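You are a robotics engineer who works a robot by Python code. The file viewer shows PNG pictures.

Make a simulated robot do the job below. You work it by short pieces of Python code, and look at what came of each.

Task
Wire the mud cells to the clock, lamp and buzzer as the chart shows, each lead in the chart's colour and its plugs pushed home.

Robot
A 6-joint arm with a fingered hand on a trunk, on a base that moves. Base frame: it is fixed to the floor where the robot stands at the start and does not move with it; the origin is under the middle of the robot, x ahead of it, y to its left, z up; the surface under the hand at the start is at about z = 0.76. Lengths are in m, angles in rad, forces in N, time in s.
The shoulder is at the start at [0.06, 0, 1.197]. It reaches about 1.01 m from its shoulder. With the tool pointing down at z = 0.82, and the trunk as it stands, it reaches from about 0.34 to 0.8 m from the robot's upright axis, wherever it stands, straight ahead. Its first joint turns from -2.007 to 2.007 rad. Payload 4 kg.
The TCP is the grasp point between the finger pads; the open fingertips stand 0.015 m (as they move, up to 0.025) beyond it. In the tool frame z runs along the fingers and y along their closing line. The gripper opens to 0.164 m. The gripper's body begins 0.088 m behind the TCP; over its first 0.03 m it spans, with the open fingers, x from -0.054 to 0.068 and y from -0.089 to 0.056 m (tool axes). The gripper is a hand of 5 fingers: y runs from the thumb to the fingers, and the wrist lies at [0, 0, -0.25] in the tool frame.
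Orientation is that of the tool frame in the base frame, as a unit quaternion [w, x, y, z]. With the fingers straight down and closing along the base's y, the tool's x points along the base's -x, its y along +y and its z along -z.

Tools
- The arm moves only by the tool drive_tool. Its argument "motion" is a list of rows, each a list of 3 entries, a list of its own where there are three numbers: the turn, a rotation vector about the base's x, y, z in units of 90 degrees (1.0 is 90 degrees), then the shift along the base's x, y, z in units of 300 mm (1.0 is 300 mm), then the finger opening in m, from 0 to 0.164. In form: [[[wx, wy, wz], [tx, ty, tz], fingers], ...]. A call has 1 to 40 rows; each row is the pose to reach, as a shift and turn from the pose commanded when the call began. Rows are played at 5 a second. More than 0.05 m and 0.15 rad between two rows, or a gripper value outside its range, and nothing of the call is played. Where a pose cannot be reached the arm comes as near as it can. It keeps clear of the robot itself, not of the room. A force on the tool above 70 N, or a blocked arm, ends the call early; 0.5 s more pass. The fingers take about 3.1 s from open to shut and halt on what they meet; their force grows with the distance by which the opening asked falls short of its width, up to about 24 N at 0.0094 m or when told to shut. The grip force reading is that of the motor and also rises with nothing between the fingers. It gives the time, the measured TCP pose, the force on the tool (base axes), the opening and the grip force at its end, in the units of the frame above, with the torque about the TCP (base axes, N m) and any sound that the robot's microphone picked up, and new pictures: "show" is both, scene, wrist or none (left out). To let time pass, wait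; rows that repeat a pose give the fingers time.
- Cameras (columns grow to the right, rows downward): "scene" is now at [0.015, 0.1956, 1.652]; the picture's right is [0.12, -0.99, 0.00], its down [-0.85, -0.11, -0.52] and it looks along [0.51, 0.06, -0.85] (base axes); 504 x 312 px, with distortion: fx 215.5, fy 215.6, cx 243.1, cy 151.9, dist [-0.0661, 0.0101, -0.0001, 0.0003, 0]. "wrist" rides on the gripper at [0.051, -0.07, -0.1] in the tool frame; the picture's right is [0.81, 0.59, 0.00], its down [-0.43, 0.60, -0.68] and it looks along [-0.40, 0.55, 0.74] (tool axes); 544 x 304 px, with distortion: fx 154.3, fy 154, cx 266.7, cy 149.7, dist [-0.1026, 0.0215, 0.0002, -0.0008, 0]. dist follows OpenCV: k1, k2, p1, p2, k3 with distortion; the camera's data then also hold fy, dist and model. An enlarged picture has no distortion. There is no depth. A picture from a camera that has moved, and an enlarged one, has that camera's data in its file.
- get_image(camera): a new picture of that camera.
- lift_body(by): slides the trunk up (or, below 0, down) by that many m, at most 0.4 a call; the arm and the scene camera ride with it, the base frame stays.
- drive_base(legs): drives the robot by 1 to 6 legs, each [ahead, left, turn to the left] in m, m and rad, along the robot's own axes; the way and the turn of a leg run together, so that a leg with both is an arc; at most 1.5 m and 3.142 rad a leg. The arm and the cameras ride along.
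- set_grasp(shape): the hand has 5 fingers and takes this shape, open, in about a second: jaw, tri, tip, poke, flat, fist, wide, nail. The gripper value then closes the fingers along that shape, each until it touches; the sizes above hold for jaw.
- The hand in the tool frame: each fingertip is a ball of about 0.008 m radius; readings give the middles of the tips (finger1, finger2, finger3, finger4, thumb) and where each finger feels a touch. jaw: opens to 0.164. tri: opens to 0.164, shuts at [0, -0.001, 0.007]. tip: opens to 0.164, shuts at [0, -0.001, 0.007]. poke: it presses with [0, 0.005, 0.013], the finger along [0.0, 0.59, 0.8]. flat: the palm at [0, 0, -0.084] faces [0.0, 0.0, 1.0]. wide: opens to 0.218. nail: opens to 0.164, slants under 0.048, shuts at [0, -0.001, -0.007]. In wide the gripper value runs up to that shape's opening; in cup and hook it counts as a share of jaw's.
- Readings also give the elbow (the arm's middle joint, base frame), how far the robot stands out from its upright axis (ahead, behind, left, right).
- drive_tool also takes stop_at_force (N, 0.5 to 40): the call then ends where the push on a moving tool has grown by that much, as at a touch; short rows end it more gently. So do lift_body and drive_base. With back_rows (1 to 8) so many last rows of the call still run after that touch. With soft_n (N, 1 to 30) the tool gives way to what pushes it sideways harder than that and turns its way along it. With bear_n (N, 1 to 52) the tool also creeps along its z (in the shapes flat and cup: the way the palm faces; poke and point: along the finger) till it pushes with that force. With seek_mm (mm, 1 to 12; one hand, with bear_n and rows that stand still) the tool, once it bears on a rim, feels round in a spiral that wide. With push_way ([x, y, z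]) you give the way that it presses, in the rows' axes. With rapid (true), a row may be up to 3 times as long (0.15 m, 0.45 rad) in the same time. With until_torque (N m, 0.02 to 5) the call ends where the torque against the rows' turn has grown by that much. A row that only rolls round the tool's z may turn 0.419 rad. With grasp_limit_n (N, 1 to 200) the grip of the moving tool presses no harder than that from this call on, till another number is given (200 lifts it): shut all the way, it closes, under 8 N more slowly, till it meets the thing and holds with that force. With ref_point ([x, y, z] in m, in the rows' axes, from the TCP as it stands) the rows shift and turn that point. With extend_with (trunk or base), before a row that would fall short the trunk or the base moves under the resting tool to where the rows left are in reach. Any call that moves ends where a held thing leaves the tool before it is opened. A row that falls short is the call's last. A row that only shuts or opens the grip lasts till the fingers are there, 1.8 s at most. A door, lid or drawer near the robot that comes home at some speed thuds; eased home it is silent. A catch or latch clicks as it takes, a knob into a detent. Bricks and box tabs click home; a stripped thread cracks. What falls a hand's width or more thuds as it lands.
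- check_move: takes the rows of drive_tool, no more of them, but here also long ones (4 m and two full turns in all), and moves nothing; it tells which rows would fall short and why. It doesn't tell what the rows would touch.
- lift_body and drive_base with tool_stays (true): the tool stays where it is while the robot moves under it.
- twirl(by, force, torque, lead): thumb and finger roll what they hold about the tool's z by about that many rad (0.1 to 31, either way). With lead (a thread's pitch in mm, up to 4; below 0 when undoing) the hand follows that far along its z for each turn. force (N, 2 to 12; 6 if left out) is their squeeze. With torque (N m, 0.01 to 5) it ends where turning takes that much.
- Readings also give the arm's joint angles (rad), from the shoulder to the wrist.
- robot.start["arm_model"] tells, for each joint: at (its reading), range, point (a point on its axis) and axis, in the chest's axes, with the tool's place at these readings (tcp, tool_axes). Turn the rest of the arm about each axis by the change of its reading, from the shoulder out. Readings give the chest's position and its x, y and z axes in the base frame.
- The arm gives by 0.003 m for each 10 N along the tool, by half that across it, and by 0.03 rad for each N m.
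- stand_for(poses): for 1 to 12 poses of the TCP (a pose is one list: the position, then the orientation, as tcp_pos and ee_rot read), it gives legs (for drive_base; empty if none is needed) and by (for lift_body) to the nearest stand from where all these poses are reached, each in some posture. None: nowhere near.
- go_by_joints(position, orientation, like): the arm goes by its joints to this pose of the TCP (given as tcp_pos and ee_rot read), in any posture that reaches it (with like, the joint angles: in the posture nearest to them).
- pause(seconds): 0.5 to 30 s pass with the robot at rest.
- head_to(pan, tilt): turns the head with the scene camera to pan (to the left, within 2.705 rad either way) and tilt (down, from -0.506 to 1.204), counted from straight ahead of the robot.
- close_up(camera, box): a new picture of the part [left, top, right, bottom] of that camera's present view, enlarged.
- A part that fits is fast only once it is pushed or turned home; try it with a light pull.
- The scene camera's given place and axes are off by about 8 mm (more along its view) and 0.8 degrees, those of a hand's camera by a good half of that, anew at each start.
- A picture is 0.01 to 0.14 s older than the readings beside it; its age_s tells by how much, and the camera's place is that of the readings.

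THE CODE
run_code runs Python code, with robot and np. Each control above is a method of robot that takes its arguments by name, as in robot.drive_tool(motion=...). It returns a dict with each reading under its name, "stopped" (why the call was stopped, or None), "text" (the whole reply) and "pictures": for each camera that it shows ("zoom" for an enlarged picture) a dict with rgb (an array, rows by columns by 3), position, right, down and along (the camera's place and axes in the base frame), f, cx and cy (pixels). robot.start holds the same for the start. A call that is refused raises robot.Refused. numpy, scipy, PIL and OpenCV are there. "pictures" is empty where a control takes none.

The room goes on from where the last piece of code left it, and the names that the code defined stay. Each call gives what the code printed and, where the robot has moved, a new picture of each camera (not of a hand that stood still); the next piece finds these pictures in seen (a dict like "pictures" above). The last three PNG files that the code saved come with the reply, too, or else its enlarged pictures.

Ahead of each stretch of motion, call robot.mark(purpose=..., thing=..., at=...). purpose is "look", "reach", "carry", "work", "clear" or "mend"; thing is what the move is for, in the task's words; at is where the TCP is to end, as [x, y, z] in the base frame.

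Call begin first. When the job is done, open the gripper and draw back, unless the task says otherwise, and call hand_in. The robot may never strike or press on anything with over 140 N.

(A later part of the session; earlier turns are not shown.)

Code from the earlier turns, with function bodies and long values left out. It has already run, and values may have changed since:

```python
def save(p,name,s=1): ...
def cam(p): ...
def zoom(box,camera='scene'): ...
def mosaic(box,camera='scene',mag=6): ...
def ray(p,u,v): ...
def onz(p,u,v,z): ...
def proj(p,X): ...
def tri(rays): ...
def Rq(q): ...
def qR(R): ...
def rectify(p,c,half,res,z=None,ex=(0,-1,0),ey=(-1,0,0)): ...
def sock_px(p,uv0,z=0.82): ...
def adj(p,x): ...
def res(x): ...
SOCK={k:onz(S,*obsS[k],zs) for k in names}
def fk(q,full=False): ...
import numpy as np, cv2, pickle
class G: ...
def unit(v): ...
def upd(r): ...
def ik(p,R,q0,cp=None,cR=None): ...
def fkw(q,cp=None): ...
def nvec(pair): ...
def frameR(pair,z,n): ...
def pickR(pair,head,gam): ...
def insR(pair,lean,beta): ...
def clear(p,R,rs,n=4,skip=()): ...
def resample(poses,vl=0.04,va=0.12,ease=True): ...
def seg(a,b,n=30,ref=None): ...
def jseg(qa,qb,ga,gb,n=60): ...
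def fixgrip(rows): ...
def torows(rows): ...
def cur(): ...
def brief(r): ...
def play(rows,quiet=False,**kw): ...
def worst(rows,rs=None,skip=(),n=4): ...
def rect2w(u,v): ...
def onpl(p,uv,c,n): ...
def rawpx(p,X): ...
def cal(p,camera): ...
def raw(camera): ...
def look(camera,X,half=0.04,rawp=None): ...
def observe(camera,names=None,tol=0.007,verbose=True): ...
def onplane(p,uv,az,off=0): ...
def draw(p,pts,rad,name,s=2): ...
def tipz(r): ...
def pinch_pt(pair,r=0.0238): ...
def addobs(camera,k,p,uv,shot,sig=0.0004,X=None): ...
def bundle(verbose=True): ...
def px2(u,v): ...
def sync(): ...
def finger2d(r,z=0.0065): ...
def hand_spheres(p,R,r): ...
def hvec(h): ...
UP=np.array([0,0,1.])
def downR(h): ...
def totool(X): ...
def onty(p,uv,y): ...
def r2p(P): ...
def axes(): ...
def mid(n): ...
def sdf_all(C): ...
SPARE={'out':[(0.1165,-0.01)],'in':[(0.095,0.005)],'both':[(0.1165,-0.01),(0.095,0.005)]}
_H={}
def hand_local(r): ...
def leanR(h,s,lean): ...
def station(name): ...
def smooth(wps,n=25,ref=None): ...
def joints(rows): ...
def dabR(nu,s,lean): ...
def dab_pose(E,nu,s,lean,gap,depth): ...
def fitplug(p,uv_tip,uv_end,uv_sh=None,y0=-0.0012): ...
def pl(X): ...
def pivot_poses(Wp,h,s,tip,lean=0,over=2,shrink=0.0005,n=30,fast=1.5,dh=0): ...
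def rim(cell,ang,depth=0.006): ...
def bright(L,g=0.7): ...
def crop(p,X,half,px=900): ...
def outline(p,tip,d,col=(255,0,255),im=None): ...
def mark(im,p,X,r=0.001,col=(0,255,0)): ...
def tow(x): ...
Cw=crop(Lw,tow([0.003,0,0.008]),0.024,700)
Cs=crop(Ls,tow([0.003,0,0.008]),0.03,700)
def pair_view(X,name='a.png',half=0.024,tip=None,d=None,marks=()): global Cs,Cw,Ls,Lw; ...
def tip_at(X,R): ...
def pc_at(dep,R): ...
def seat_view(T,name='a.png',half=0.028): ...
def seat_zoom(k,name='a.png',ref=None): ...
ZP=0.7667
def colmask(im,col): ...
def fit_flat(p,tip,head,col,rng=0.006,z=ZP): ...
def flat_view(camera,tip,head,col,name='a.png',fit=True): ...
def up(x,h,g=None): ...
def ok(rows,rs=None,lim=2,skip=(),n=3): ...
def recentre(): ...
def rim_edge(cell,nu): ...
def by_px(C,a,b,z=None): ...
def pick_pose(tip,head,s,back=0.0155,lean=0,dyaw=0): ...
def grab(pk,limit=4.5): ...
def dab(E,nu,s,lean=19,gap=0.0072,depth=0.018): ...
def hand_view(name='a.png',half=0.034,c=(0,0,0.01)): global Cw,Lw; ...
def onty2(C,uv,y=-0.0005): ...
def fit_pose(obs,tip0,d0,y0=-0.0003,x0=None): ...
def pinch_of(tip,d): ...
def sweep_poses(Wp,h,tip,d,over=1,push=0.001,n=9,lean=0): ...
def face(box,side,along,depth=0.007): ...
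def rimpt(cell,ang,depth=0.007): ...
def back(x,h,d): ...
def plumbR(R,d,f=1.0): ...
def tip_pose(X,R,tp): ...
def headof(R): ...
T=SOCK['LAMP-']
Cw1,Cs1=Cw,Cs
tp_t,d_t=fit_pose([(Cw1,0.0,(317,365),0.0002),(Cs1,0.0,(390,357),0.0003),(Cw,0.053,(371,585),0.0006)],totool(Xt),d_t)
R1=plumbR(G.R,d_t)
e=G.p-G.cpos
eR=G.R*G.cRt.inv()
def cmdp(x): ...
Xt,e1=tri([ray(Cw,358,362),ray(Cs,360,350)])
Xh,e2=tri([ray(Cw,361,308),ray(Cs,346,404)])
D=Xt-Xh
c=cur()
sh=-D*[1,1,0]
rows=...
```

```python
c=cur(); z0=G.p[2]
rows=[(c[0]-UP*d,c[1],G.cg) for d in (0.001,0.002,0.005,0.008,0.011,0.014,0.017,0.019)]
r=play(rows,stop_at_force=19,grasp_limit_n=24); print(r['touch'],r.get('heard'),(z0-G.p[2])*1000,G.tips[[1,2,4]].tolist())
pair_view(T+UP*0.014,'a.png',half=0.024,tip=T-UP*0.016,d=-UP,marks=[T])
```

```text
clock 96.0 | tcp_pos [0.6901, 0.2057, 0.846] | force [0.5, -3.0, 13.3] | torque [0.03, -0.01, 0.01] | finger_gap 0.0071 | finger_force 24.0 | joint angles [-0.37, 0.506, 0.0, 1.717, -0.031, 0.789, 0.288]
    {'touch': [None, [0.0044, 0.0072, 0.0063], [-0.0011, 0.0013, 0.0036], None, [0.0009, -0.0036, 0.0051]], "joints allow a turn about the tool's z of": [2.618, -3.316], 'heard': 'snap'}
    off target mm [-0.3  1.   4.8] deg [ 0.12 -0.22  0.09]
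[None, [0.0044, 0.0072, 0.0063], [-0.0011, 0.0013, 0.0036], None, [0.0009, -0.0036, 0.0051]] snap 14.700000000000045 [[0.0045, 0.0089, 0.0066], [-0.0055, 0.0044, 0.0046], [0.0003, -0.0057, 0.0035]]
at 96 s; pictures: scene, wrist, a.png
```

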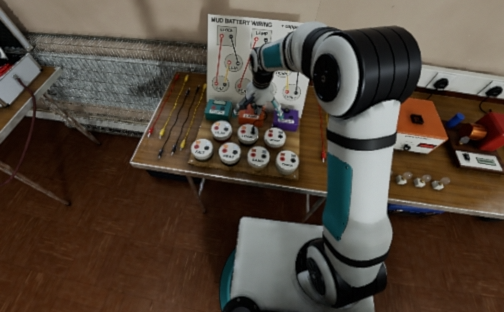

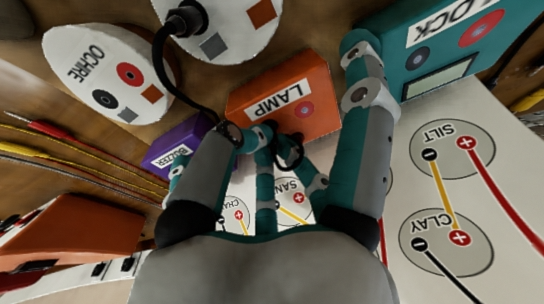

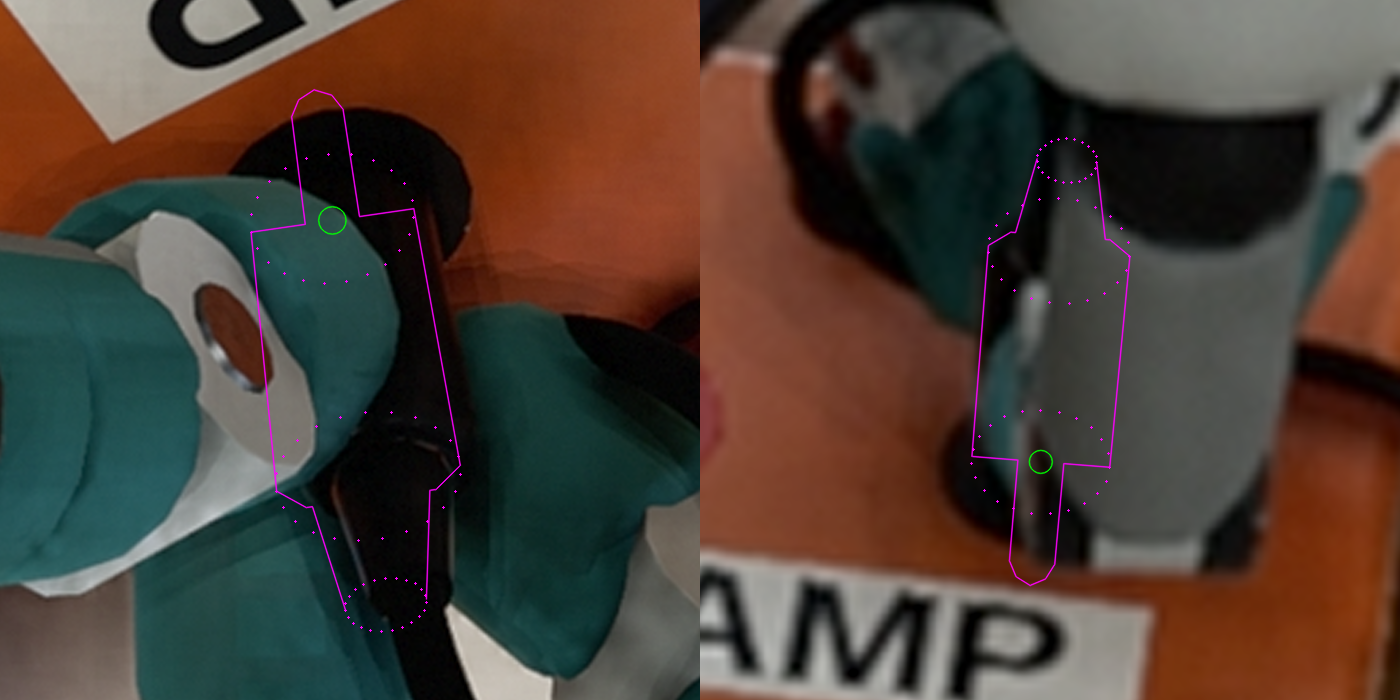

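```python
c=cur(); z1=G.p[2]
r=play([(c[0]-UP*0.003,c[1],G.cg)],stop_at_force=12); print(r['touch'],r.get('heard'),(z1-G.p[2])*1000,G.tips[[1,2,4]].tolist())
pair_view(T+UP*0.014,'b.png',half=0.024,tip=T-UP*0.016,d=-UP,marks=[T])
zp=G.p[2]; fz=r['force'][2]
tg=G.cpos.copy(); tg[2]=zp+0.0045
r=play([(tg-UP*0.004,G.cRt,G.cg),(tg,G.cRt,G.cg),(tg,G.cRt,G.cg)]); print(r['touch'],r.get('heard'),(G.p[2]-zp)*1000,G.tips[[1,2,4]].tolist())
pair_view(T+UP*0.014,'a.png',half=0.024,tip=T-UP*0.016,d=-UP,marks=[T])
```

```text
clock 96.5 | tcp_pos [0.69, 0.2057, 0.8455] | force [-1.6, -1.5, 15.7] | torque [0.03, 0.05, 0.03] | finger_gap 0.0067 | finger_force 24.1 | joint angles [-0.368, 0.508, 0.0, 1.717, -0.031, 0.785, 0.286]
    {'touch': [None, [0.0039, 0.0077, 0.0056], [-0.0025, 0.0024, 0.0043], None, [0.0015, -0.0042, 0.0065]], "joints allow a turn about the tool's z of": [2.618, -3.316]}
    off target mm [-0.4  1.   7.3] deg [ 0.13 -0.38  0.09]
[None, [0.0039, 0.0077, 0.0056], [-0.0025, 0.0024, 0.0043], None, [0.0015, -0.0042, 0.0065]] None 0.49999999999994493 [[0.0046, 0.0097, 0.006], [-0.0054, 0.0026, 0.0036], [0.0003, -0.0064, 0.0025]]
clock 97.5 | tcp_pos [0.6915, 0.2048, 0.8478] | force [0.1, 0.0, -4.6] | torque [0.04, 0.04, 0.02] | finger_gap 0.0057 | finger_force 23.8 | joint angles [-0.368, 0.501, 0.0, 1.717, -0.031, 0.798, 0.286]
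    {'touch': [None, [0.0048, 0.0078, 0.0069], [-0.0021, 0.0017, 0.0047], None, [0.0008, -0.004, 0.0041]], "joints allow a turn about the tool's z of": [2.618, -3.316]}
    off target mm [ 1.1  0.1 -2.2] deg [-0.05 -0.07  0.08]
[None, [0.0048, 0.0078, 0.0069], [-0.0021, 0.0017, 0.0047], None, [0.0008, -0.004, 0.0041]] None 2.2999999999999687 [[0.0052, 0.0096, 0.0072], [-0.0066, 0.0029, 0.0044], [-0.0001, -0.0056, 0.0037]]
at 97 s; pictures: scene, wrist, b.png, a.png
```

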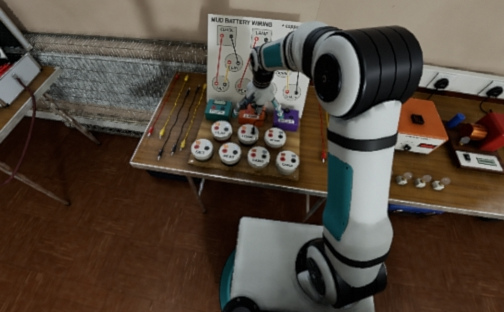

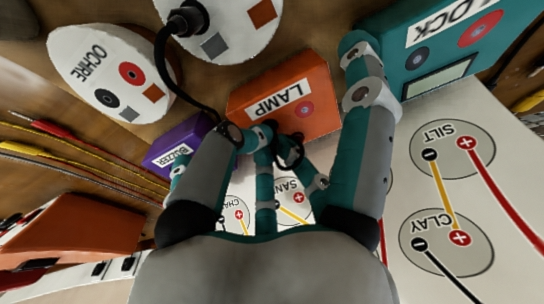

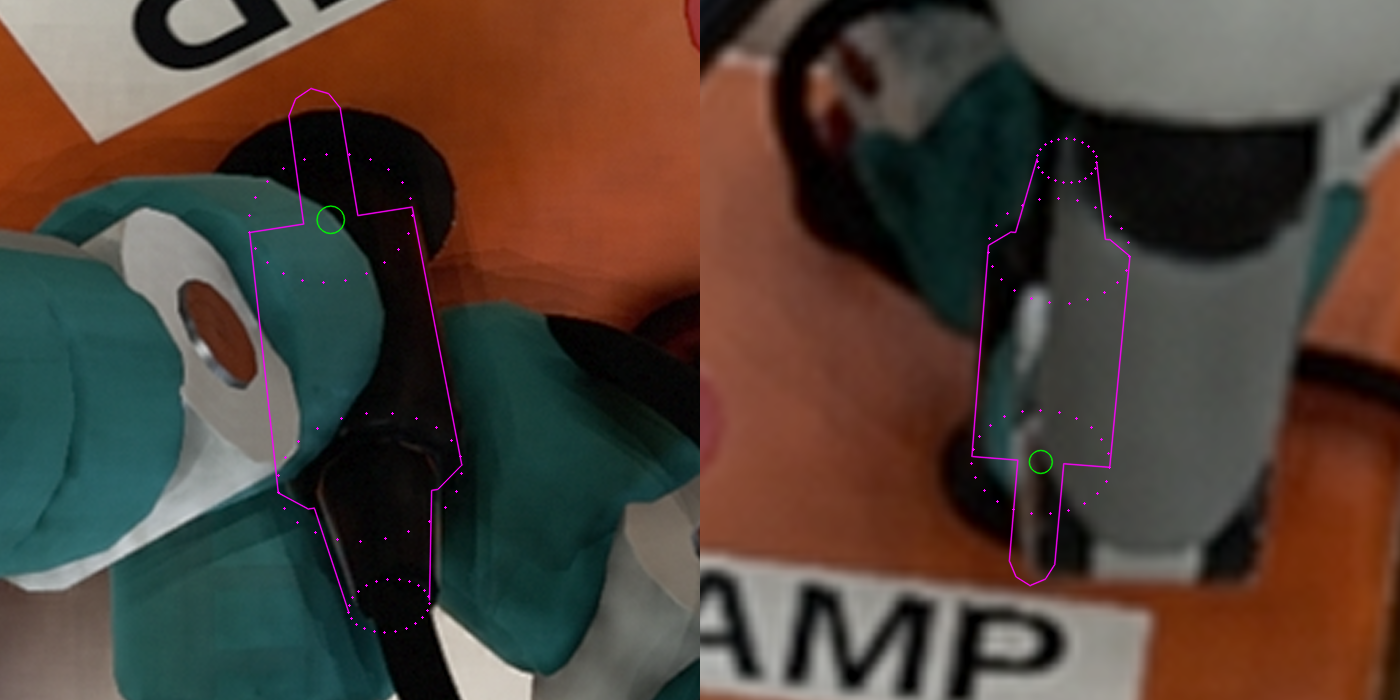

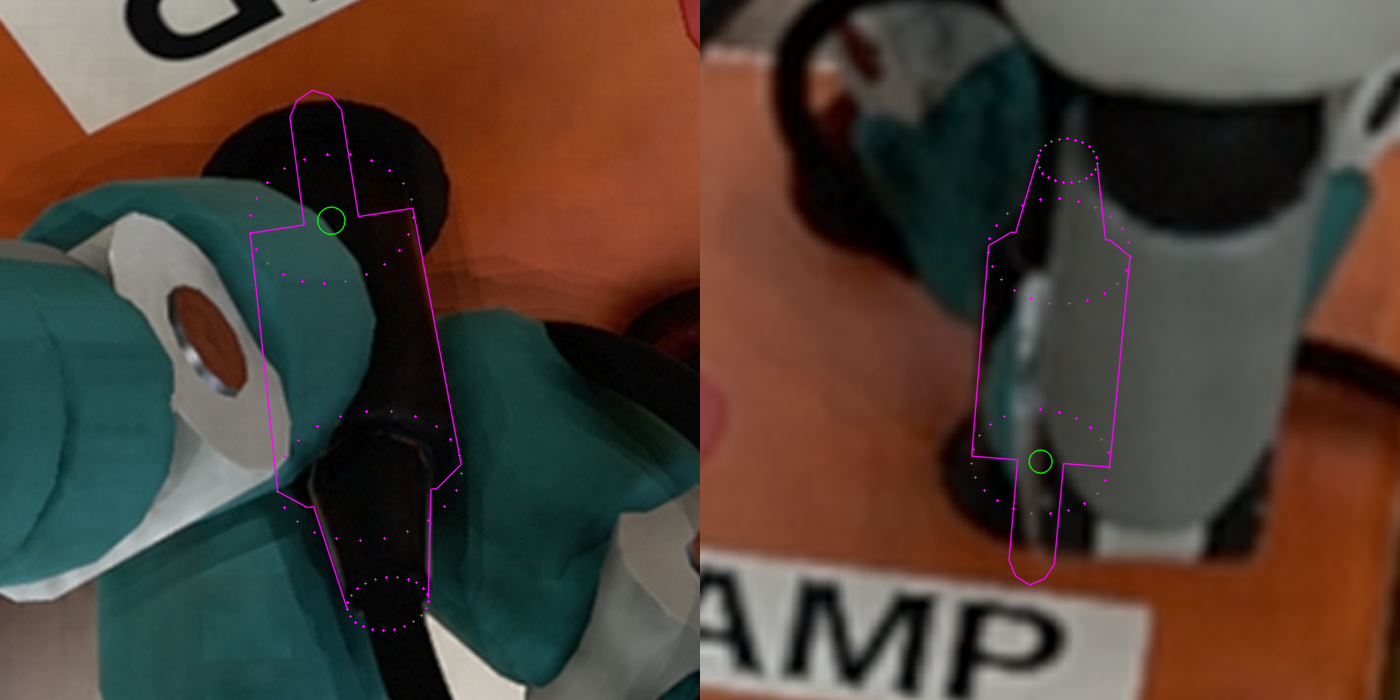

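```python
import time; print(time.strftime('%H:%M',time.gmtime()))
G.done.append('LAMP-')
c=cur(); c=(np.r_[c[0][:2],G.p[2]-0.0005],c[1],c[2])
robot.mark(purpose='clear',thing='black plug in LAMP − socket',at=[float(v) for v in c[0]+UP*0.02])
r=play([(c[0],c[1],0.0),(c[0],c[1],0.036),up(c,0.008,0.036),up(c,0.02,0.036)],stop_at_force=4); print(r['touch'],r.get('heard'))
pair_view(T+UP*0.03,'a.png',half=0.045,tip=T-UP*0.016,d=-UP)
```

```text
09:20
clock 99.6 | tcp_pos [0.6887, 0.2062, 0.8664] | force [0.0, 0.0, 0.8] | torque [-0.01, 0.01, 0.0] | finger_gap 0.0372 | finger_force 0.0 | joint angles [-0.37, 0.473, 0.0, 1.707, -0.031, 0.834, 0.286]
    {"joints allow a turn about the tool's z of": [2.618, -3.316]}
    off target mm [-1.7  1.5 -0.9] deg [ 0.04 -0.14  0.09]
Traceback (most recent call last):
  File "code95", line 5, in <module>
    r=play([(c[0],c[1],0.0),(c[0],c[1],0.036),up(c,0.008,0.036),up(c,0.02,0.036)],stop_at_force=4); print(r['touch'],r.get('heard'))
                                                                                                          ~^^^^^^^^^
KeyError: 'touch'
at 100 s; pictures: scene, wrist
```

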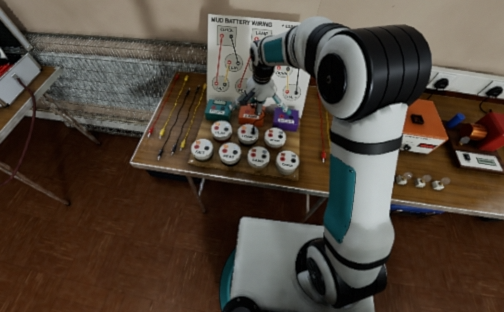

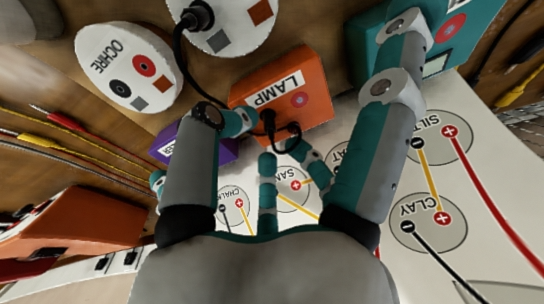

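```python
pair_view(T+UP*0.03,'a.png',half=0.045,tip=T-UP*0.016,d=-UP)
L=look('wrist',np.array([0.50,-0.10,ZP]),0.10); 
C=crop(bright(L,0.8),np.array([0.50,-0.11,ZP]),0.09,900)
im=C['rgb'].copy()
for t in [(0.527,-0.0665),(0.4606,-0.0977),(0.520,-0.151),(0.4466,-0.166)]: outline(C,np.r_[t,ZP],hvec(180),im=im)
save(im,'b.png')
```

```text
at 100 s; pictures: a.png, b.png
```

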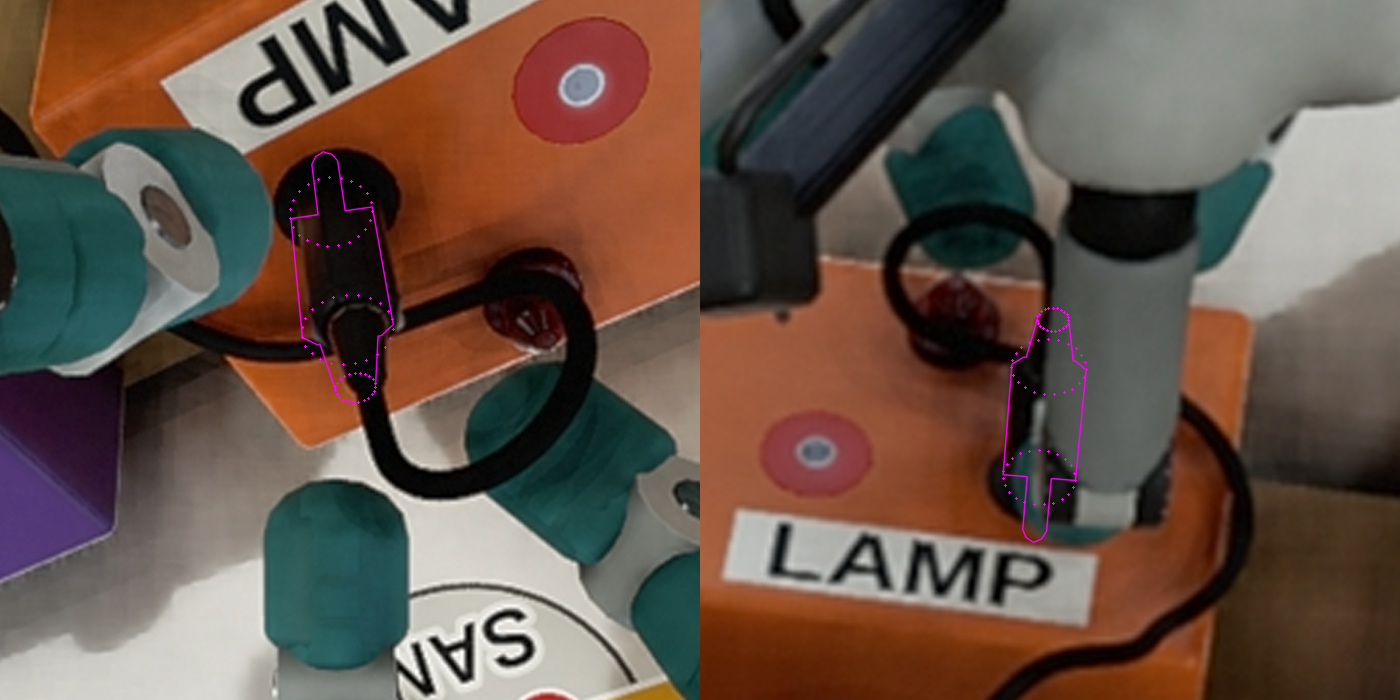

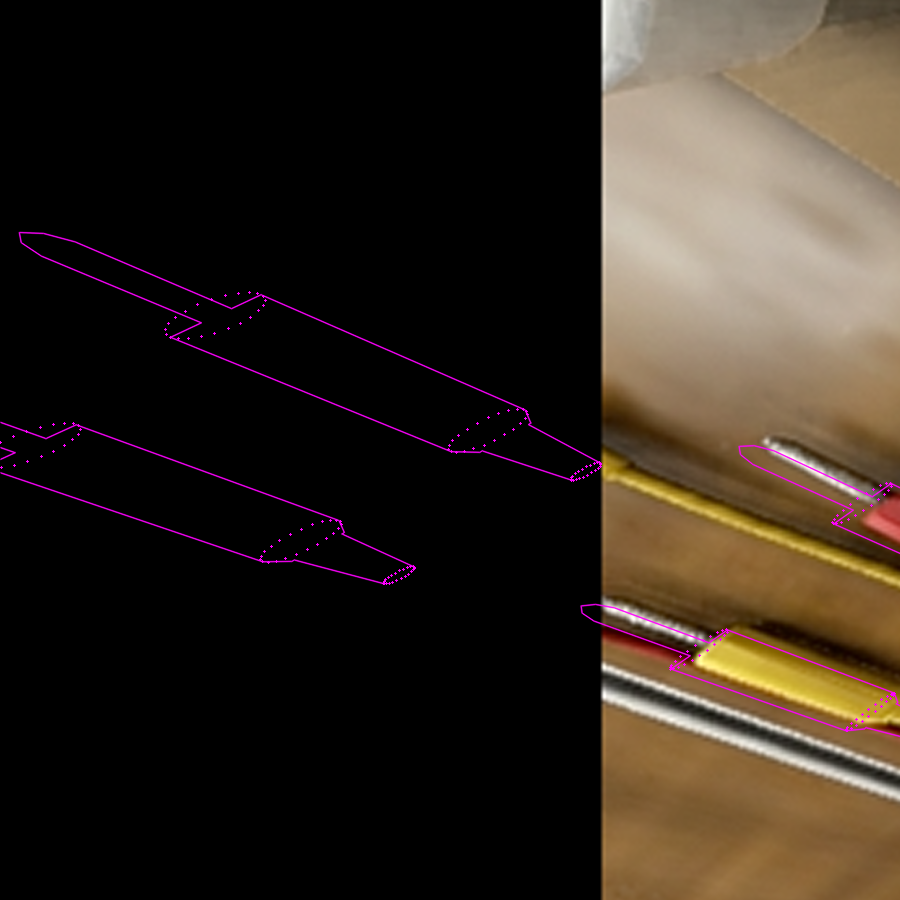

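```python
src='''
SPARE['in']=[(0.102,0.001),(0.095,0.005)]; _H.clear()
CELLS=('SILT','PEAT','SAND','CHALK','CLAY','LOAM','OCHRE'); BOXES=('CLOCK','LAMP','BUZZER')
def wrap(a): return (a+180)%360-180
def ptclear(P,r,skip=()):
    D=sdf_all(np.atleast_2d(P)); return min((round(float((d-r).min())*1000,1),k) for k,d in D.items() if k not in skip)
def box_edge(box,side,along):
    ex,ey=axes(); n={'L':ey,'R':-ey,'F':-ex}[side]; t=ey if side=='F' else ex
    return mid(box)+n*(0.037 if side=='F' else 0.0495)+t*along,float(np.degrees(np.arctan2(n[1],n[0])))
def handclear(poses,rs,own=None):
    best=(99,'','')
    for p,R,g in poses:
        C,Rr,L=hand_spheres(p,R,rs); tipm=np.array([l.startswith('tip') for l in L])
        for k,d in sdf_all(C).items():
            d=d-Rr
            if k==own: d=np.where(tipm,9,d)
            i=d.argmin()
            if d[i]*1000<best[0]: best=(round(float(d[i])*1000,1),k,L[i])
    return best
def dab_options(s,near=None,rng=0.3,lim=5,lean=19):
    G.spare='in'; cand=[]
    for c in CELLS:
        for nu in range(-180,180,8): cand.append((c,nu,rim_edge(c,nu),nu,0.0078))
    for b in BOXES:
        for side,al in (('F',(-0.038,-0.025,0,0.025,0.038)),('L',(-0.025,-0.012,0,0.015)),('R',(-0.025,-0.012,0,0.015))):
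            for a in al: E,nu=box_edge(b,side,a); cand.append((b,(side,a),E,nu,0.0095))
    out=[]
    for own,key,E,nu,gap in cand:
        if near is not None and np.linalg.norm((E-near)[:2])>rng: continue
        ps=[dab_pose(E,nu,s,lean,gap,dp) for dp in (0.018,0.0)]
        pc=ps[0][0]+ps[0][1].apply([0,0,0.006]); ph=hvec(nu+18*s)
        pin=np.array([pc+UP*dz+0.034*(ph*np.cos(a)-UP*np.sin(a)) for a,dz in ((0.33,0.018),(0.6,0.009),(0.95,0))])
        b=ptclear(pin,0.004)
        if b[0]<lim: continue
        w=handclear(ps,0.012,own)
        if w[0]>=lim: out.append(dict(own=own,key=key,E=E,nu=nu,gap=gap,head=wrap(nu+18*s),cl=w,pin=b))
    return out
def sweep_options(s,tip=None,d=None,near=None,rng=0.3,lim=5):
    G.spare='in'; cand=[]
    if tip is None: d=np.array([s*0.82,0,0.57]); tip=np.array([0,0,0.006])+d*0.035
    for c in CELLS:
        for a in range(-180,180,8): cand.append((c,a)+rimpt(c,a))
    for b in BOXES:
        for side,al in (('F',(-0.038,-0.025,0,0.025,0.038)),('L',(-0.025,-0.012,0,0.015)),('R',(-0.025,-0.012,0,0.015))):
            for a in al: cand.append((b,(side,a))+face(b,side,a))
    out=[]
    for own,key,Wp,h in cand:
        if near is not None and np.linalg.norm((Wp-near)[:2])>rng: continue
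        b=ptclear(np.array([Wp-hvec(h)*k for k in (0,0.006)]),0.002,skip=(own,))
        if b[0]<lim: continue
        arc=sweep_poses(Wp,h,tip,d,n=4); w=handclear([back(arc[0],h,0.006)]+arc,0.012)
        if w[0]>=lim: out.append(dict(own=own,key=key,Wp=Wp,h=wrap(h),cl=w))
    return out
def show(opts):
    last=None
    for o in opts:
        if o['own']!=last: print('\\n',o['own'],end=': '); last=o['own']
        print(f"{o['key']}>{o.get('head',o.get('h')):.0f}({o['cl'][0]:.0f})",end=' ')
    print()
def yaw_table(k,step=10,depth=0.024):
    G.spare='in'; out=[]
    for hd in range(-180,180,step):
        p=SOCK[k]+UP*depth; G.spare='in'; a=handclear([(p,downR(hd),0)],0.012,None); G.spare='both'
        b=handclear([(p+UP*z,downR(hd),0) for z in (0,0.02)],0.025,None); out.append((hd,min(a,b)))
    print(k,' '.join(f'{hd}:{w[0]:.0f}' for hd,w in out)); return out
'''
open('lib13.py','w').write(src); exec(src)
import time; t0=time.time()
show(dab_options(+1,near=np.array([0.55,0.05,0]),rng=0.13)); show(sweep_options(+1,near=np.array([0.55,0.05,0]),rng=0.15)); print(time.time()-t0)
_=yaw_table('SAND-'); _=yaw_table('LOAM+')
```

```text
BUZZER: ('R', -0.025)>88(10) ('R', -0.012)>88(5) 
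1.0153553485870361
SAND- -180:9 -170:9 -160:9 -150:9 -140:-7 -130:-4 -120:9 -110:9 -100:9 -90:9 -80:9 -70:9 -60:9 -50:9 -40:9 -30:9 -20:9 -10:9 0:1 10:-9 20:7 30:9 40:9 50:9 60:9 70:9 80:9 90:9 100:9 110:9 120:9 130:9 140:9 150:9 160:9 170:9
LOAM+ -180:-14 -170:-8 -160:-2 -150:4 -140:9 -130:9 -120:9 -110:9 -100:9 -90:9 -80:9 -70:4 -60:-2 -50:-8 -40:-15 -30:-11 -20:-4 -10:2 0:5 10:-0 20:-7 30:-13 40:-12 50:-5 60:1 70:6 80:9 90:9 100:9 110:9 120:9 130:9 140:7 150:2 160:-4 170:-11
at 100 s; pictures: none, as the robot has not moved
```

```python
G.spare='in'
for own,(E,nu),gap,s in (('OCHRE',(rim_edge('OCHRE',-86),-86),0.0078,-1),('OCHRE',(rim_edge('OCHRE',-86),-86),0.0078,1),('BUZZER',box_edge('BUZZER','F',-0.038),0.0095,1),('CHALK',(rim_edge('CHALK',-130),-130),0.0078,1),('CHALK',(rim_edge('CHALK',170),170),0.0078,1)):
    for dp in (0.018,0.009,0):
        ps=dab_pose(E,nu,s,19,gap,dp); print(own,s,nu,dp,clear(ps[0],ps[1],0.012,3),handclear([ps],0.012,own))
show(sweep_options(+1,near=np.array([0.55,0.05,0]),rng=0.15,lim=0))
```

```text
OCHRE -1 -86 0.018 [(0.6, 'OCHRE', 'tip1'), (8.8, 'table', 'spare3'), (16.0, 'board', 'tip2')] (4.2, 'OCHRE', 'spare0')
OCHRE -1 -86 0.009 [(0.6, 'OCHRE', 'tip1'), (17.8, 'table', 'spare3'), (22.4, 'board', 'spare3')] (6.2, 'OCHRE', 'fin1')
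OCHRE -1 -86 0 [(0.6, 'OCHRE', 'tip1'), (25.9, 'plug LOAM-', 'spare0'), (26.8, 'table', 'spare3')] (11.1, 'OCHRE', 'fin1')
OCHRE 1 -86 0.018 [(0.6, 'OCHRE', 'tip2'), (7.9, 'board', 'spare0'), (8.8, 'table', 'spare0')] (4.2, 'OCHRE', 'spare3')
OCHRE 1 -86 0.009 [(0.6, 'OCHRE', 'tip2'), (12.1, 'board', 'spare0'), (17.8, 'table', 'spare0')] (6.2, 'OCHRE', 'fin2')
OCHRE 1 -86 0 [(0.6, 'OCHRE', 'tip2'), (18.8, 'board', 'spare0'), (23.5, 'BUZZER', 'spare0')] (11.1, 'OCHRE', 'fin2')
BUZZER 1 177.8069288238715 0.018 [(1.1, 'BUZZER', 'tip2'), (4.5, 'OCHRE', 'fin1'), (8.8, 'table', 'spare0')] (1.2, 'BUZZER', 'fin2')
BUZZER 1 177.8069288238715 0.009 [(1.1, 'BUZZER', 'tip2'), (9.4, 'OCHRE', 'fin1'), (17.8, 'table', 'spare0')] (2.4, 'BUZZER', 'fin2')
BUZZER 1 177.8069288238715 0 [(1.1, 'BUZZER', 'tip2'), (14.2, 'OCHRE', 'fin1'), (26.3, 'BUZZERtop', 'spare3')] (8.4, 'BUZZER', 'fin2')
CHALK 1 -130 0.018 [(0.6, 'CHALK', 'tip2'), (8.8, 'table', 'spare0'), (16.0, 'board', 'tip1')] (4.2, 'CHALK', 'spare3')
CHALK 1 -130 0.009 [(0.6, 'CHALK', 'tip2'), (17.8, 'table', 'spare0'), (25.0, 'board', 'tip1')] (6.2, 'CHALK', 'fin2')
CHALK 1 -130 0 [(0.6, 'CHALK', 'tip2'), (26.8, 'table', 'spare0'), (34.0, 'board', 'tip1')] (11.1, 'CHALK', 'fin2')
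CHALK 1 170 0.018 [(0.6, 'CHALK', 'tip2'), (8.8, 'table', 'spare0'), (17.2, 'board', 'tip1')] (4.2, 'CHALK', 'spare3')
CHALK 1 170 0.009 [(0.6, 'CHALK', 'tip2'), (17.8, 'table', 'spare0'), (25.9, 'board', 'tip1')] (6.2, 'CHALK', 'fin2')
CHALK 1 170 0 [(0.6, 'CHALK', 'tip2'), (26.8, 'table', 'spare0'), (34.7, 'board', 'tip1')] (11.1, 'CHALK', 'fin2')

 SAND: -156>24(4) -148>32(4) -140>40(4) -132>48(4) -124>56(4) -116>64(3) -108>72(3) -100>80(3) -92>88(3) -84>96(3) -76>104(3) -68>112(3) -60>120(4) -52>128(3) -44>136(3) -36>144(3) -28>152(3) -20>160(3) -12>168(3) 12>-168(2) 20>-160(3) 
 CHALK: -180>0(4) -172>8(4) -164>16(4) -156>24(4) -148>32(4) -140>40(4) -132>48(4) -124>56(4) -116>64(4) -108>72(4) -100>80(4) -92>88(4) -84>96(4) -76>104(4) -68>112(4) -60>120(4) -52>128(4) -44>136(4) -36>144(4) -28>152(4) -20>160(4) -12>168(4) -4>176(4) 4>-176(3) 12>-168(3) 20>-160(3) 28>-152(3) 36>-144(3) 44>-136(3) 52>-128(3) 76>-104(3) 84>-96(3) 92>-88(3) 100>-80(3) 108>-72(3) 116>-64(3) 124>-56(4) 132>-48(4) 140>-40(4) 148>-32(4) 156>-24(4) 164>-16(4) 172>-8(4) 
 LOAM: -92>88(1) -84>96(3) 
 OCHRE: -180>0(3) -172>8(3) -164>16(3) -156>24(3) -148>32(3) -140>40(3) -132>48(3) -124>56(4) -116>64(4) -108>72(4) -100>80(4) -92>88(4) -84>96(4) -76>104(4) -68>112(4) -60>120(4) -52>128(4) -44>136(3) -36>144(3) -28>152(3) -20>160(3) -12>168(3) -4>176(3) 4>-176(3) 12>-168(3) 20>-160(3) 28>-152(4) 36>-144(4) 132>-48(3) 140>-40(3) 148>-32(3) 156>-24(3) 164>-16(3) 172>-8(3) 
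 BUZZER: ('F', 0)>-2(3) ('F', 0.025)>-2(3) ('F', 0.038)>-2(3) ('L', -0.025)>-92(0) ('R', -0.025)>88(10) ('R', -0.012)>88(5) ('R', 0)>88(4)
at 100 s; pictures: none, as the robot has not moved
```

```python
src='''
def handclear(poses,rs,own=None):
    best=(99,'','')
    for p,R,g in poses:
        C,Rr,L=hand_spheres(p,R,rs); tipm=np.array([l.startswith('tip') for l in L])
        for k,d in sdf_all(C).items():
            d=d-Rr
            if k==own: d=np.where(tipm|(d>0.001),9,d)
            i=d.argmin()
            if d[i]*1000<best[0]: best=(round(float(d[i])*1000,1),k,L[i])
    return best
_so=sweep_options
def sweep_options(s,tip=None,d=None,near=None,rng=0.3,lim=5):
    G.spare='in'; cand=[]
    if tip is None: d=np.array([s*0.82,0,0.57]); tip=np.array([0,0,0.006])+d*0.035
    for c in CELLS:
        for a in range(-180,180,8): cand.append((c,a)+rimpt(c,a))
    for b in BOXES:
        for side,al in (('F',(-0.038,-0.025,0,0.025,0.038)),('L',(-0.025,-0.012,0,0.015)),('R',(-0.025,-0.012,0,0.015))):
            for a in al: cand.append((b,(side,a))+face(b,side,a))
    out=[]
    for own,key,Wp,h in cand:
        if near is not None and np.linalg.norm((Wp-near)[:2])>rng: continue
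        b=ptclear(np.array([Wp-hvec(h)*k for k in (0,0.006)]),0.002,skip=(own,))
        if b[0]<lim: continue
        arc=sweep_poses(Wp,h,tip,d,n=4); w=handclear([back(arc[0],h,0.004)]+arc,0.012,own)
        if w[0]>=lim: out.append(dict(own=own,key=key,Wp=Wp,h=wrap(h),cl=w))
    return out
'''
open('lib14.py','w').write(src); exec(src)
show(dab_options(+1,near=np.array([0.55,0.05,0]),rng=0.13,lim=4)); show(sweep_options(+1,near=np.array([0.55,0.05,0]),rng=0.13,lim=4))
```

```text
CHALK: -180>-162(9) -172>-154(9) -164>-146(9) -156>-138(9) -124>-106(9) -116>-98(9) -108>-90(9) -100>-82(9) -92>-74(9) -84>-66(9) -76>-58(9) -68>-50(9) 148>166(9) 156>174(9) 164>-178(9) 172>-170(9) 
 BUZZER: ('R', -0.025)>-74(9) ('R', -0.012)>-74(9) 

 SAND: -124>56(4) -60>120(4) 
 CHALK: -180>0(20) -172>8(21) -164>16(23) -156>24(21) -148>32(19) -140>40(18) -132>48(18) -124>56(18) -116>64(19) -108>72(20) -100>80(22) -92>88(25) -84>96(30) -76>104(36) -68>112(43) -60>120(50) -52>128(48) -44>136(41) -36>144(34) -28>152(28) -20>160(21) -12>168(12) -4>176(4) 124>-56(7) 132>-48(14) 140>-40(20) 148>-32(24) 156>-24(22) 164>-16(21) 172>-8(20) 
 OCHRE: -116>64(4) -108>72(10) -100>80(18) -92>88(24) -84>96(23) -76>104(22) -68>112(16) -60>120(10) -52>128(4) 28>-152(4) 36>-144(4) 
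 BUZZER: ('R', -0.025)>88(10) ('R', -0.012)>88(18)
at 100 s; pictures: none, as the robot has not moved
```

```python
tipY=np.array([0.4606,-0.0977,ZP]); hY=180.
pk=pick_pose(tipY,hY,+1)
G.spare='out'
c=cur(); wps=[c,up(c,0.065),(np.array([0.53,-0.04,0.925]),downR(165),0.028),up(pk,0.10),up(pk,0.022)]
rows=resample(smooth(wps),vl=0.04,va=0.12)
print(ok(rows))
q=ik(pk[0],pk[1],G.q)[0]; print(q.round(2))
for nu in (164,172,-172,-156,-124,-108):
    dp=dab_pose(rim_edge('CHALK',nu),nu,1,19,0.0078,0.018); print(nu,ik(dp[0],dp[1],q))
p=np.array([0.6,-0.03,1.04]); print(ik(p,downR(160),q))
```

```text
17 rows [(14.8, 'plug LAMP-', 'tip4', 0), (21.8, 'table', 'tip1', 16), (34.3, 'LAMPtop', 'tip1', 0)] {'err': 0.0, 'step': [0.08, 0.08, 0.07, 0.02, 0.11, 0.19], 'j6': (0.59, 0.95), 'j7': (-1.84, 0.29), 'end': [0.27, 0.18, 2.37, 0.0, 0.59, -1.84]}
True
[ 0.27  0.24  2.37  0.    0.53 -1.84]
164 (array([-0.4983,  0.0154,  2.5656, -0.5544,  0.45  , -0.6115]), 0.11499346662660548)
172 (array([-0.4375,  0.0064,  2.5656, -0.4599,  0.4138, -0.8928]), 0.14316549993602837)
-172 (array([-0.2815, -0.0062,  2.5656, -0.1296,  0.3604, -1.6254]), 0.17479950369294744)
-156 (array([-0.1107, -0.0027,  2.5656,  0.2804,  0.3751, -2.45  ]), 0.16712212277039754)
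-124 (array([-0.0702, -0.0327,  2.5656,  0.2988,  0.4699, -3.002 ]), 0.16304757468745784)
-108 (array([-0.1577, -0.018 ,  2.5549,  0.1293,  0.4661, -3.002 ]), 0.27442856332384225)
(array([ 0.0662,  0.0535,  1.8124,  0.0009,  1.2753, -1.2893]), 1.8838319080782084e-08)
at 100 s; pictures: none, as the robot has not moved
```

```python
pk=pick_pose(tipY,hY,-1)
q=ik(pk[0],pk[1],np.r_[0.27,0.24,2.37,0,0.53,1.3])[0]; print(q.round(2))
o=dab_options(-1,near=np.array([0.55,0.05,0]),rng=0.13,lim=4); show(o)
for x in o:
    dp=dab_pose(x['E'],x['nu'],-1,19,x['gap'],0.018); qq,e=ik(dp[0],dp[1],q); print(x['own'],x['key'],round(x['head']),qq.round(2),round(e,4))
show(sweep_options(-1,near=np.array([0.55,0.05,0]),rng=0.13,lim=4))
```

```text
[0.28 0.24 2.37 0.   0.53 1.29]

 CHALK: -180>162(9) -172>170(9) -164>178(9) -156>-174(9) -148>-166(9) -116>-134(9) -108>-126(9) -100>-118(9) -92>-110(9) -84>-102(9) -76>-94(9) -68>-86(9) -60>-78(9) 156>138(9) 164>146(9) 172>154(9) 
 BUZZER: ('R', -0.025)>-110(9) ('R', -0.012)>-110(9) 
CHALK -180 162 [-0.36 -0.    2.57 -0.32  0.38  2.54] 0.1633
CHALK -172 170 [-0.28 -0.01  2.57 -0.13  0.36  2.15] 0.1746
CHALK -164 178 [-0.2  -0.01  2.57  0.08  0.36  1.73] 0.176
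CHALK -156 -174 [-0.11 -0.    2.57  0.28  0.38  1.32] 0.1672
CHALK -148 -166 [-0.04  0.    2.57  0.43  0.41  0.97] 0.149
CHALK -116 -134 [0.14 0.04 2.57 0.65 0.54 0.06] 0.0103
CHALK -108 -126 [ 0.16  0.07  2.53  0.63  0.58 -0.06] 0.0
CHALK -100 -118 [ 0.16  0.11  2.47  0.58  0.64 -0.16] 0.0
CHALK -92 -110 [ 0.16  0.15  2.42  0.54  0.69 -0.25] 0.0
CHALK -84 -102 [ 0.15  0.19  2.36  0.49  0.74 -0.33] 0.0
CHALK -76 -94 [ 0.13  0.23  2.31  0.45  0.78 -0.41] 0.0
CHALK -68 -86 [ 0.11  0.27  2.25  0.4   0.82 -0.49] 0.0
CHALK -60 -78 [ 0.09  0.3   2.2   0.36  0.87 -0.56] 0.0
CHALK 156 138 [-0.42 -0.02  2.57 -0.36  0.46  3.  ] 0.1328
CHALK 164 146 [-0.45 -0.01  2.57 -0.45  0.45  3.  ] 0.1212
CHALK 172 154 [-0.44  0.01  2.57 -0.46  0.41  2.88] 0.1428
BUZZER ('R', -0.025) -110 [ 0.11  0.51  1.86  0.45  0.84 -0.08] 0.0
BUZZER ('R', -0.012) -110 [ 0.11  0.54  1.82  0.44  0.86 -0.06] 0.0

 SAND: -124>56(4) -60>120(4) 
 CHALK: -180>0(49) -172>8(42) -164>16(35) -156>24(29) -148>32(25) -140>40(22) -132>48(20) -124>56(20) -116>64(20) -108>72(22) -100>80(23) -92>88(24) -84>96(21) -76>104(19) -68>112(19) -60>120(18) -52>128(18) -44>136(18) -36>144(19) -28>152(8) -20>160(4) -12>168(4) -4>176(4) 124>-56(7) 132>-48(16) 140>-40(24) 148>-32(29) 156>-24(35) 164>-16(42) 172>-8(49) 
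 OCHRE: -124>56(5) -116>64(12) -108>72(20) -100>80(27) -92>88(25) -84>96(17) -76>104(9) -68>112(4) -52>128(6) 36>-144(4) 44>-136(4) 
 BUZZER: ('F', -0.038)>-2(19) ('F', -0.025)>-2(11) ('R', -0.025)>88(7)
at 100 s; pictures: none, as the robot has not moved
```

```python
tests={'dabCHALK':dab_pose(rim_edge('CHALK',170),170,1,19,0.0078,0.018),'dabSAND':dab_pose(rim_edge('SAND',180),180,1,19,0.0078,0.018),'dabSILT':dab_pose(rim_edge('SILT',180),180,1,19,0.0078,0.018),
 'dabBuzR':dab_pose(*box_edge('BUZZER','R',-0.02),-1,19,0.0095,0.018),'dabClockL':dab_pose(*box_edge('CLOCK','L',-0.02),1,19,0.0095,0.018),
 'dabback':dab_pose(rim_edge('CHALK',-30),-30,1,19,0.0078,0.018),
 'CLOCK+':(SOCK['CLOCK+']+UP*0.06,downR(90),0),'BUZ-':(SOCK['BUZZER-']+UP*0.06,downR(90),0),'R10':pick_pose(np.array([0.556,0.638,ZP]),180,1),'R5':pick_pose(np.array([0.4466,-0.166,ZP]),180,1),
 'hang':(np.array([0.6,0.5,1.05]),downR(120),0),'hang2':(np.array([0.55,0.23,1.18]),downR(120),0),'far':(np.array([0.7,0.52,0.775]),downR(120),0),'farR':(np.array([0.7,-0.06,0.775]),downR(120),0)}
for bx,by,cz in ((0.0,0.23,1.02),(-0.02,0.23,1.02),(0.02,0.23,1.02),(-0.02,0.23,0.98)):
    print('base',bx,by,cz); cp=np.array([bx,by,cz])
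    for k,(p,R,g) in tests.items():
        az=np.arctan2(p[1]-by,p[0]-bx); j7=-1.57+az+np.radians(180-(headof(R)+90)%360+90)
        qq,e=ik(p,R,np.r_[-az,0.4,1.9,0,0.8,np.clip(j7,-2.9,2.9)],cp=cp); print('   ',k,qq.round(2),round(e,4))
print(robot.get_image(camera='scene')['pictures']['scene']['position'])
```

```text
base 0.0 0.23 1.02
    dabCHALK [ 0.4   0.11  2.47  0.31  0.24 -2.4 ] 0.0
    dabSAND [ 0.15  0.06  2.53  0.23  0.22 -2.25] 0.0
    dabSILT [-0.48  0.16  2.4  -0.5   0.32 -0.94] 0.0
    dabBuzR [ 0.44  0.89  1.21  0.33  1.2  -0.23] 0.0
    dabClockL [-0.43  0.95  1.09 -0.31  1.26  0.27] 0.0
    dabback [0.38 0.68 1.58 0.05 1.21 1.38] 0.0
    CLOCK+ [-0.24  0.76  1.2   0.    1.18  0.24] 0.0
    BUZ- [ 0.25  0.72  1.26  0.    1.15 -0.25] 0.0
    R10 [-0.66  0.92  1.2   0.    1.02 -0.91] 0.0
    R5 [ 0.75  0.68  1.64  0.    0.83 -2.33] 0.0
    hang [-0.46  0.47  1.24  0.    1.41 -0.06] 0.0158
    hang2 [-0.    0.03  1.57  0.    1.41 -0.52] 0.1555
    far [-0.43  1.04  0.99  0.    1.12 -0.1 ] 0.0
    farR [ 0.42  1.03  0.99  0.    1.12 -0.95] 0.0
base -0.02 0.23 1.02
    dabCHALK [ 0.38  0.15  2.42  0.27  0.25 -2.34] 0.0
    dabSAND [ 0.14  0.11  2.48  0.21  0.23 -2.22] 0.0
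    dabSILT [-0.46  0.2   2.35 -0.47  0.32 -1.01] 0.0
    dabBuzR [ 0.43  0.95  1.1   0.32  1.24 -0.21] 0.0
    dabClockL [-0.42  1.02  0.97 -0.31  1.31  0.24] 0.0
    dabback [0.36 0.72 1.5  0.06 1.25 1.39] 0.0
    CLOCK+ [-0.23  0.82  1.09  0.    1.23  0.23] 0.0
    BUZ- [ 0.24  0.79  1.16  0.    1.2  -0.24] 0.0
    R10 [-0.64  0.97  1.11  0.    1.06 -0.93] 0.0
    R5 [ 0.73  0.71  1.58  0.    0.85 -2.3 ] 0.0
    hang [-0.45  0.51  1.19  0.    1.41 -0.07] 0.033
    hang2 [-0.    0.08  1.51  0.    1.41 -0.52] 0.1612
    far [-0.42  1.11  0.85  0.    1.18 -0.11] 0.0
    farR [ 0.41  1.11  0.85  0.    1.18 -0.94] 0.0
base 0.02 0.23 1.02
    dabCHALK [ 0.42  0.07  2.53  0.35  0.24 -2.47] 0.0
    dabSAND [ 0.16  0.03  2.57  0.24  0.23 -2.27] 0.0207
    dabSILT [-0.51  0.12  2.46 -0.54  0.31 -0.88] 0.0
    dabBuzR [ 0.46  0.84  1.3   0.33  1.16 -0.26] 0.0
    dabClockL [-0.44  0.89  1.2  -0.31  1.22  0.3 ] 0.0
    dabback [0.39 0.64 1.66 0.05 1.18 1.37] 0.0
    CLOCK+ [-0.25  0.7   1.31  0.    1.14  0.25] 0.0
    BUZ- [ 0.26  0.67  1.36  0.    1.12 -0.26] 0.0
    R10 [-0.68  0.87  1.28  0.    0.98 -0.89] 0.0
    R5 [ 0.78  0.65  1.69  0.    0.8  -2.35] 0.0
    hang [-0.48  0.43  1.3   0.    1.41 -0.05] 0.0
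    hang2 [-0.   -0.02  1.62  0.    1.41 -0.52] 0.1513
    far [-0.44  0.97  1.1   0.    1.07 -0.09] 0.0
    farR [ 0.43  0.97  1.11  0.    1.06 -0.96] 0.0
base -0.02 0.23 0.98
    dabCHALK [ 0.38  0.05  2.4   0.18  0.37 -2.25] 0.0
    dabSAND [ 0.14 -0.    2.46  0.14  0.36 -2.15] 0.0
    dabSILT [-0.46  0.1   2.34 -0.35  0.43 -1.13] 0.0
    dabBuzR [ 0.43  0.9   1.09  0.32  1.3  -0.19] 0.0
    dabClockL [-0.42  0.97  0.96 -0.3   1.37  0.22] 0.0
    dabback [0.36 0.67 1.49 0.05 1.32 1.39] 0.0
    CLOCK+ [-0.23  0.79  1.04  0.    1.3   0.23] 0.0
    BUZ- [ 0.24  0.75  1.11  0.    1.28 -0.24] 0.0
    R10 [-0.64  0.92  1.1   0.    1.13 -0.93] 0.0
    R5 [ 0.73  0.65  1.57  0.    0.92 -2.3 ] 0.0
    hang [-0.45  0.45  1.2   0.    1.41 -0.07] 0.089
    hang2 [-0.    0.05  1.49  0.    1.41 -0.52] 0.2293
    far [-0.42  1.06  0.83  0.    1.24 -0.11] 0.0
    farR [ 0.41  1.06  0.84  0.    1.24 -0.94] 0.0
[0.1003 0.1969 1.4747]
at 100 s; pictures: none, as the robot has not moved
```

```python
L=look('scene',np.array([0.55,0.54,ZP]),0.09); C=crop(bright(L,0.8),np.array([0.55,0.54,ZP]),0.13,900)
im=C['rgb'].copy()
LEFT={'Y6':(0.509,0.485),'K7':(0.485,0.513),'K8':(0.458,0.561),'Y9':(0.556,0.588),'R10':(0.556,0.638)}
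for t in LEFT.values(): outline(C,np.r_[t,ZP],hvec(180),im=im)
save(im,'a.png')
tipY=np.array([0.509,0.485,ZP]); G.spare='both'
for s in (1,-1):
    pk=pick_pose(tipY,180,s); print(s,clear(pk[0],pk[1],0.021,4,skip=('table',)))
for s in (1,-1):
    show(dab_options(s,near=np.array([0.55,0.45,0]),rng=0.15,lim=4)); show(sweep_options(s,near=np.array([0.55,0.45,0]),rng=0.15,lim=4))
```

```text
1 [(6.5, 'board', 'spare0'), (12.5, 'SILT', 'fin4'), (25.9, 'CLOCK', 'spare3'), (67.6, 'CLAY', 'fin4')]
-1 [(6.5, 'SILT', 'fin2'), (10.5, 'board', 'fin2'), (63.9, 'CLAY', 'fin1'), (88.6, 'CLOCK', 'fin1')]

 SILT: -180>-162(9) -172>-154(9) -164>-146(9) -156>-138(9) 52>70(9) 60>78(9) 68>86(9) 76>94(9) 84>102(9) 92>110(9) 100>118(9) 108>126(9) 116>134(9) 148>166(9) 156>174(9) 164>-178(9) 172>-170(9) 
 CLOCK: ('L', -0.025)>106(9) ('L', -0.012)>106(9) 

 SILT: -180>0(50) -172>8(45) -164>16(38) -156>24(32) -148>32(26) -140>40(20) -132>48(11) -124>56(4) -60>120(4) 4>-176(4) 12>-168(4) 20>-160(4) 28>-152(17) 36>-144(18) 44>-136(18) 52>-128(19) 60>-120(18) 68>-112(19) 76>-104(20) 84>-96(23) 92>-88(23) 100>-80(22) 108>-72(21) 116>-64(20) 124>-56(20) 132>-48(21) 140>-40(23) 148>-32(27) 156>-24(32) 164>-16(38) 172>-8(45) 
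 PEAT: 124>-56(7) 
 CLAY: 44>-136(4) 52>-128(8) 60>-120(14) 68>-112(19) 76>-104(20) 84>-96(23) 92>-88(28) 100>-80(25) 108>-72(16) 116>-64(8) 
 CLOCK: ('F', 0.025)>-2(11) ('F', 0.038)>-2(19) ('L', -0.025)>-92(44) ('L', -0.012)>-92(44) 

 SILT: -180>162(9) -172>170(9) -164>178(9) -156>-174(9) -148>-166(9) 60>42(9) 68>50(9) 76>58(9) 84>66(9) 92>74(9) 100>82(9) 108>90(9) 116>98(9) 124>106(9) 156>138(9) 164>146(9) 172>154(9) 
 CLOCK: ('L', -0.025)>70(9) ('L', -0.012)>70(9) 

 SILT: -180>0(20) -172>8(20) -164>16(22) -156>24(23) -148>32(23) -140>40(17) -132>48(10) -124>56(4) -60>120(4) 4>-176(8) 12>-168(17) 20>-160(26) 28>-152(32) 36>-144(38) 44>-136(44) 52>-128(50) 60>-120(46) 68>-112(39) 76>-104(33) 84>-96(27) 92>-88(23) 100>-80(20) 108>-72(19) 116>-64(18) 124>-56(19) 132>-48(18) 140>-40(18) 148>-32(20) 156>-24(22) 164>-16(22) 172>-8(20) 
 PEAT: 124>-56(8) 
 CLAY: 52>-128(7) 60>-120(13) 68>-112(20) 76>-104(22) 84>-96(24) 92>-88(23) 100>-80(20) 108>-72(14) 116>-64(8) 
 CLOCK: ('F', 0.025)>-2(5) ('F', 0.038)>-2(4) ('L', -0.025)>-92(10) ('L', -0.012)>-92(18)
at 100 s; pictures: a.png
```

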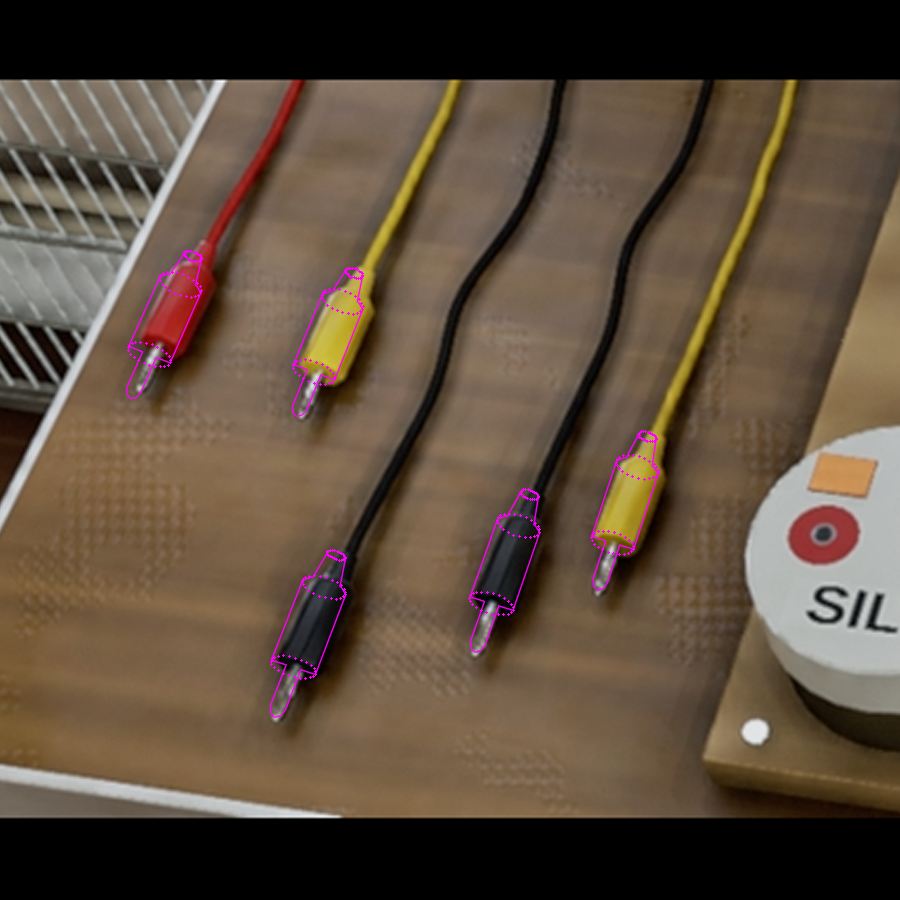

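```python
pk=pick_pose(tipY,178,+1); G.spare='out'
bx,by,bh=G.r['robot x, y, heading']; mv=np.array([0.0-bx,0.19-by,0])
tgt=(np.r_[(pk[0]-mv)[:2],0.925],pk[1],0.026)
c=cur(); rows=resample(smooth([c,up(c,0.055),tgt]),vl=0.035,va=0.13)
if ok(rows):
    robot.mark(purpose='reach',thing='yellow lead (for SAND+ to PEAT−), near plug',at=[float(v) for v in pk[0]])
    r=play(rows)
    r=upd(robot.drive_base(legs=[[float(mv[0]),float(mv[1]),0.0]])); brief(r); print(r['robot x, y, heading'],r['chest position']); sync()
```

```text
14 rows [(13.2, 'plug LAMP-', 'tip1', 0), (32.2, 'LAMPtop', 'tip1', 0), (41.9, 'LAMP', 'tip4', 0)] {'err': 0.0, 'step': [0.02, 0.03, 0.02, 0.01, 0.06, 0.12], 'j6': (0.87, 1.1), 'j7': (-0.99, 0.29), 'end': [-0.55, 0.44, 1.6, 0.0, 1.1, -0.99]}
clock 102.9 | tcp_pos [0.624, 0.2959, 0.9253] | force [0.0, -1.2, 0.5] | torque [0.01, -0.01, -0.01] | finger_gap 0.0294 | finger_force 2.7 | joint angles [-0.55, 0.431, 0.0, 1.607, 0.003, 1.1, -0.988]
    {"joints allow a turn about the tool's z of": [4.014, -1.92]}
    off target mm [-1.1  1.5  0.3] deg [ 0.12  0.11 -0.06]
clock 105.1 | tcp_pos [0.5422, 0.485, 0.9244] | force [0.5, 0.8, -0.8] | torque [0.03, -0.03, 0.01] | finger_gap 0.0255 | finger_force 0.1 | joint angles [-0.55, 0.431, 0.0, 1.607, 0.003, 1.1, -0.986]
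[-0.0014, 0.1877, -0.008] [0.002, 0.193, 1.019]
at 105 s; pictures: scene, wrist
```

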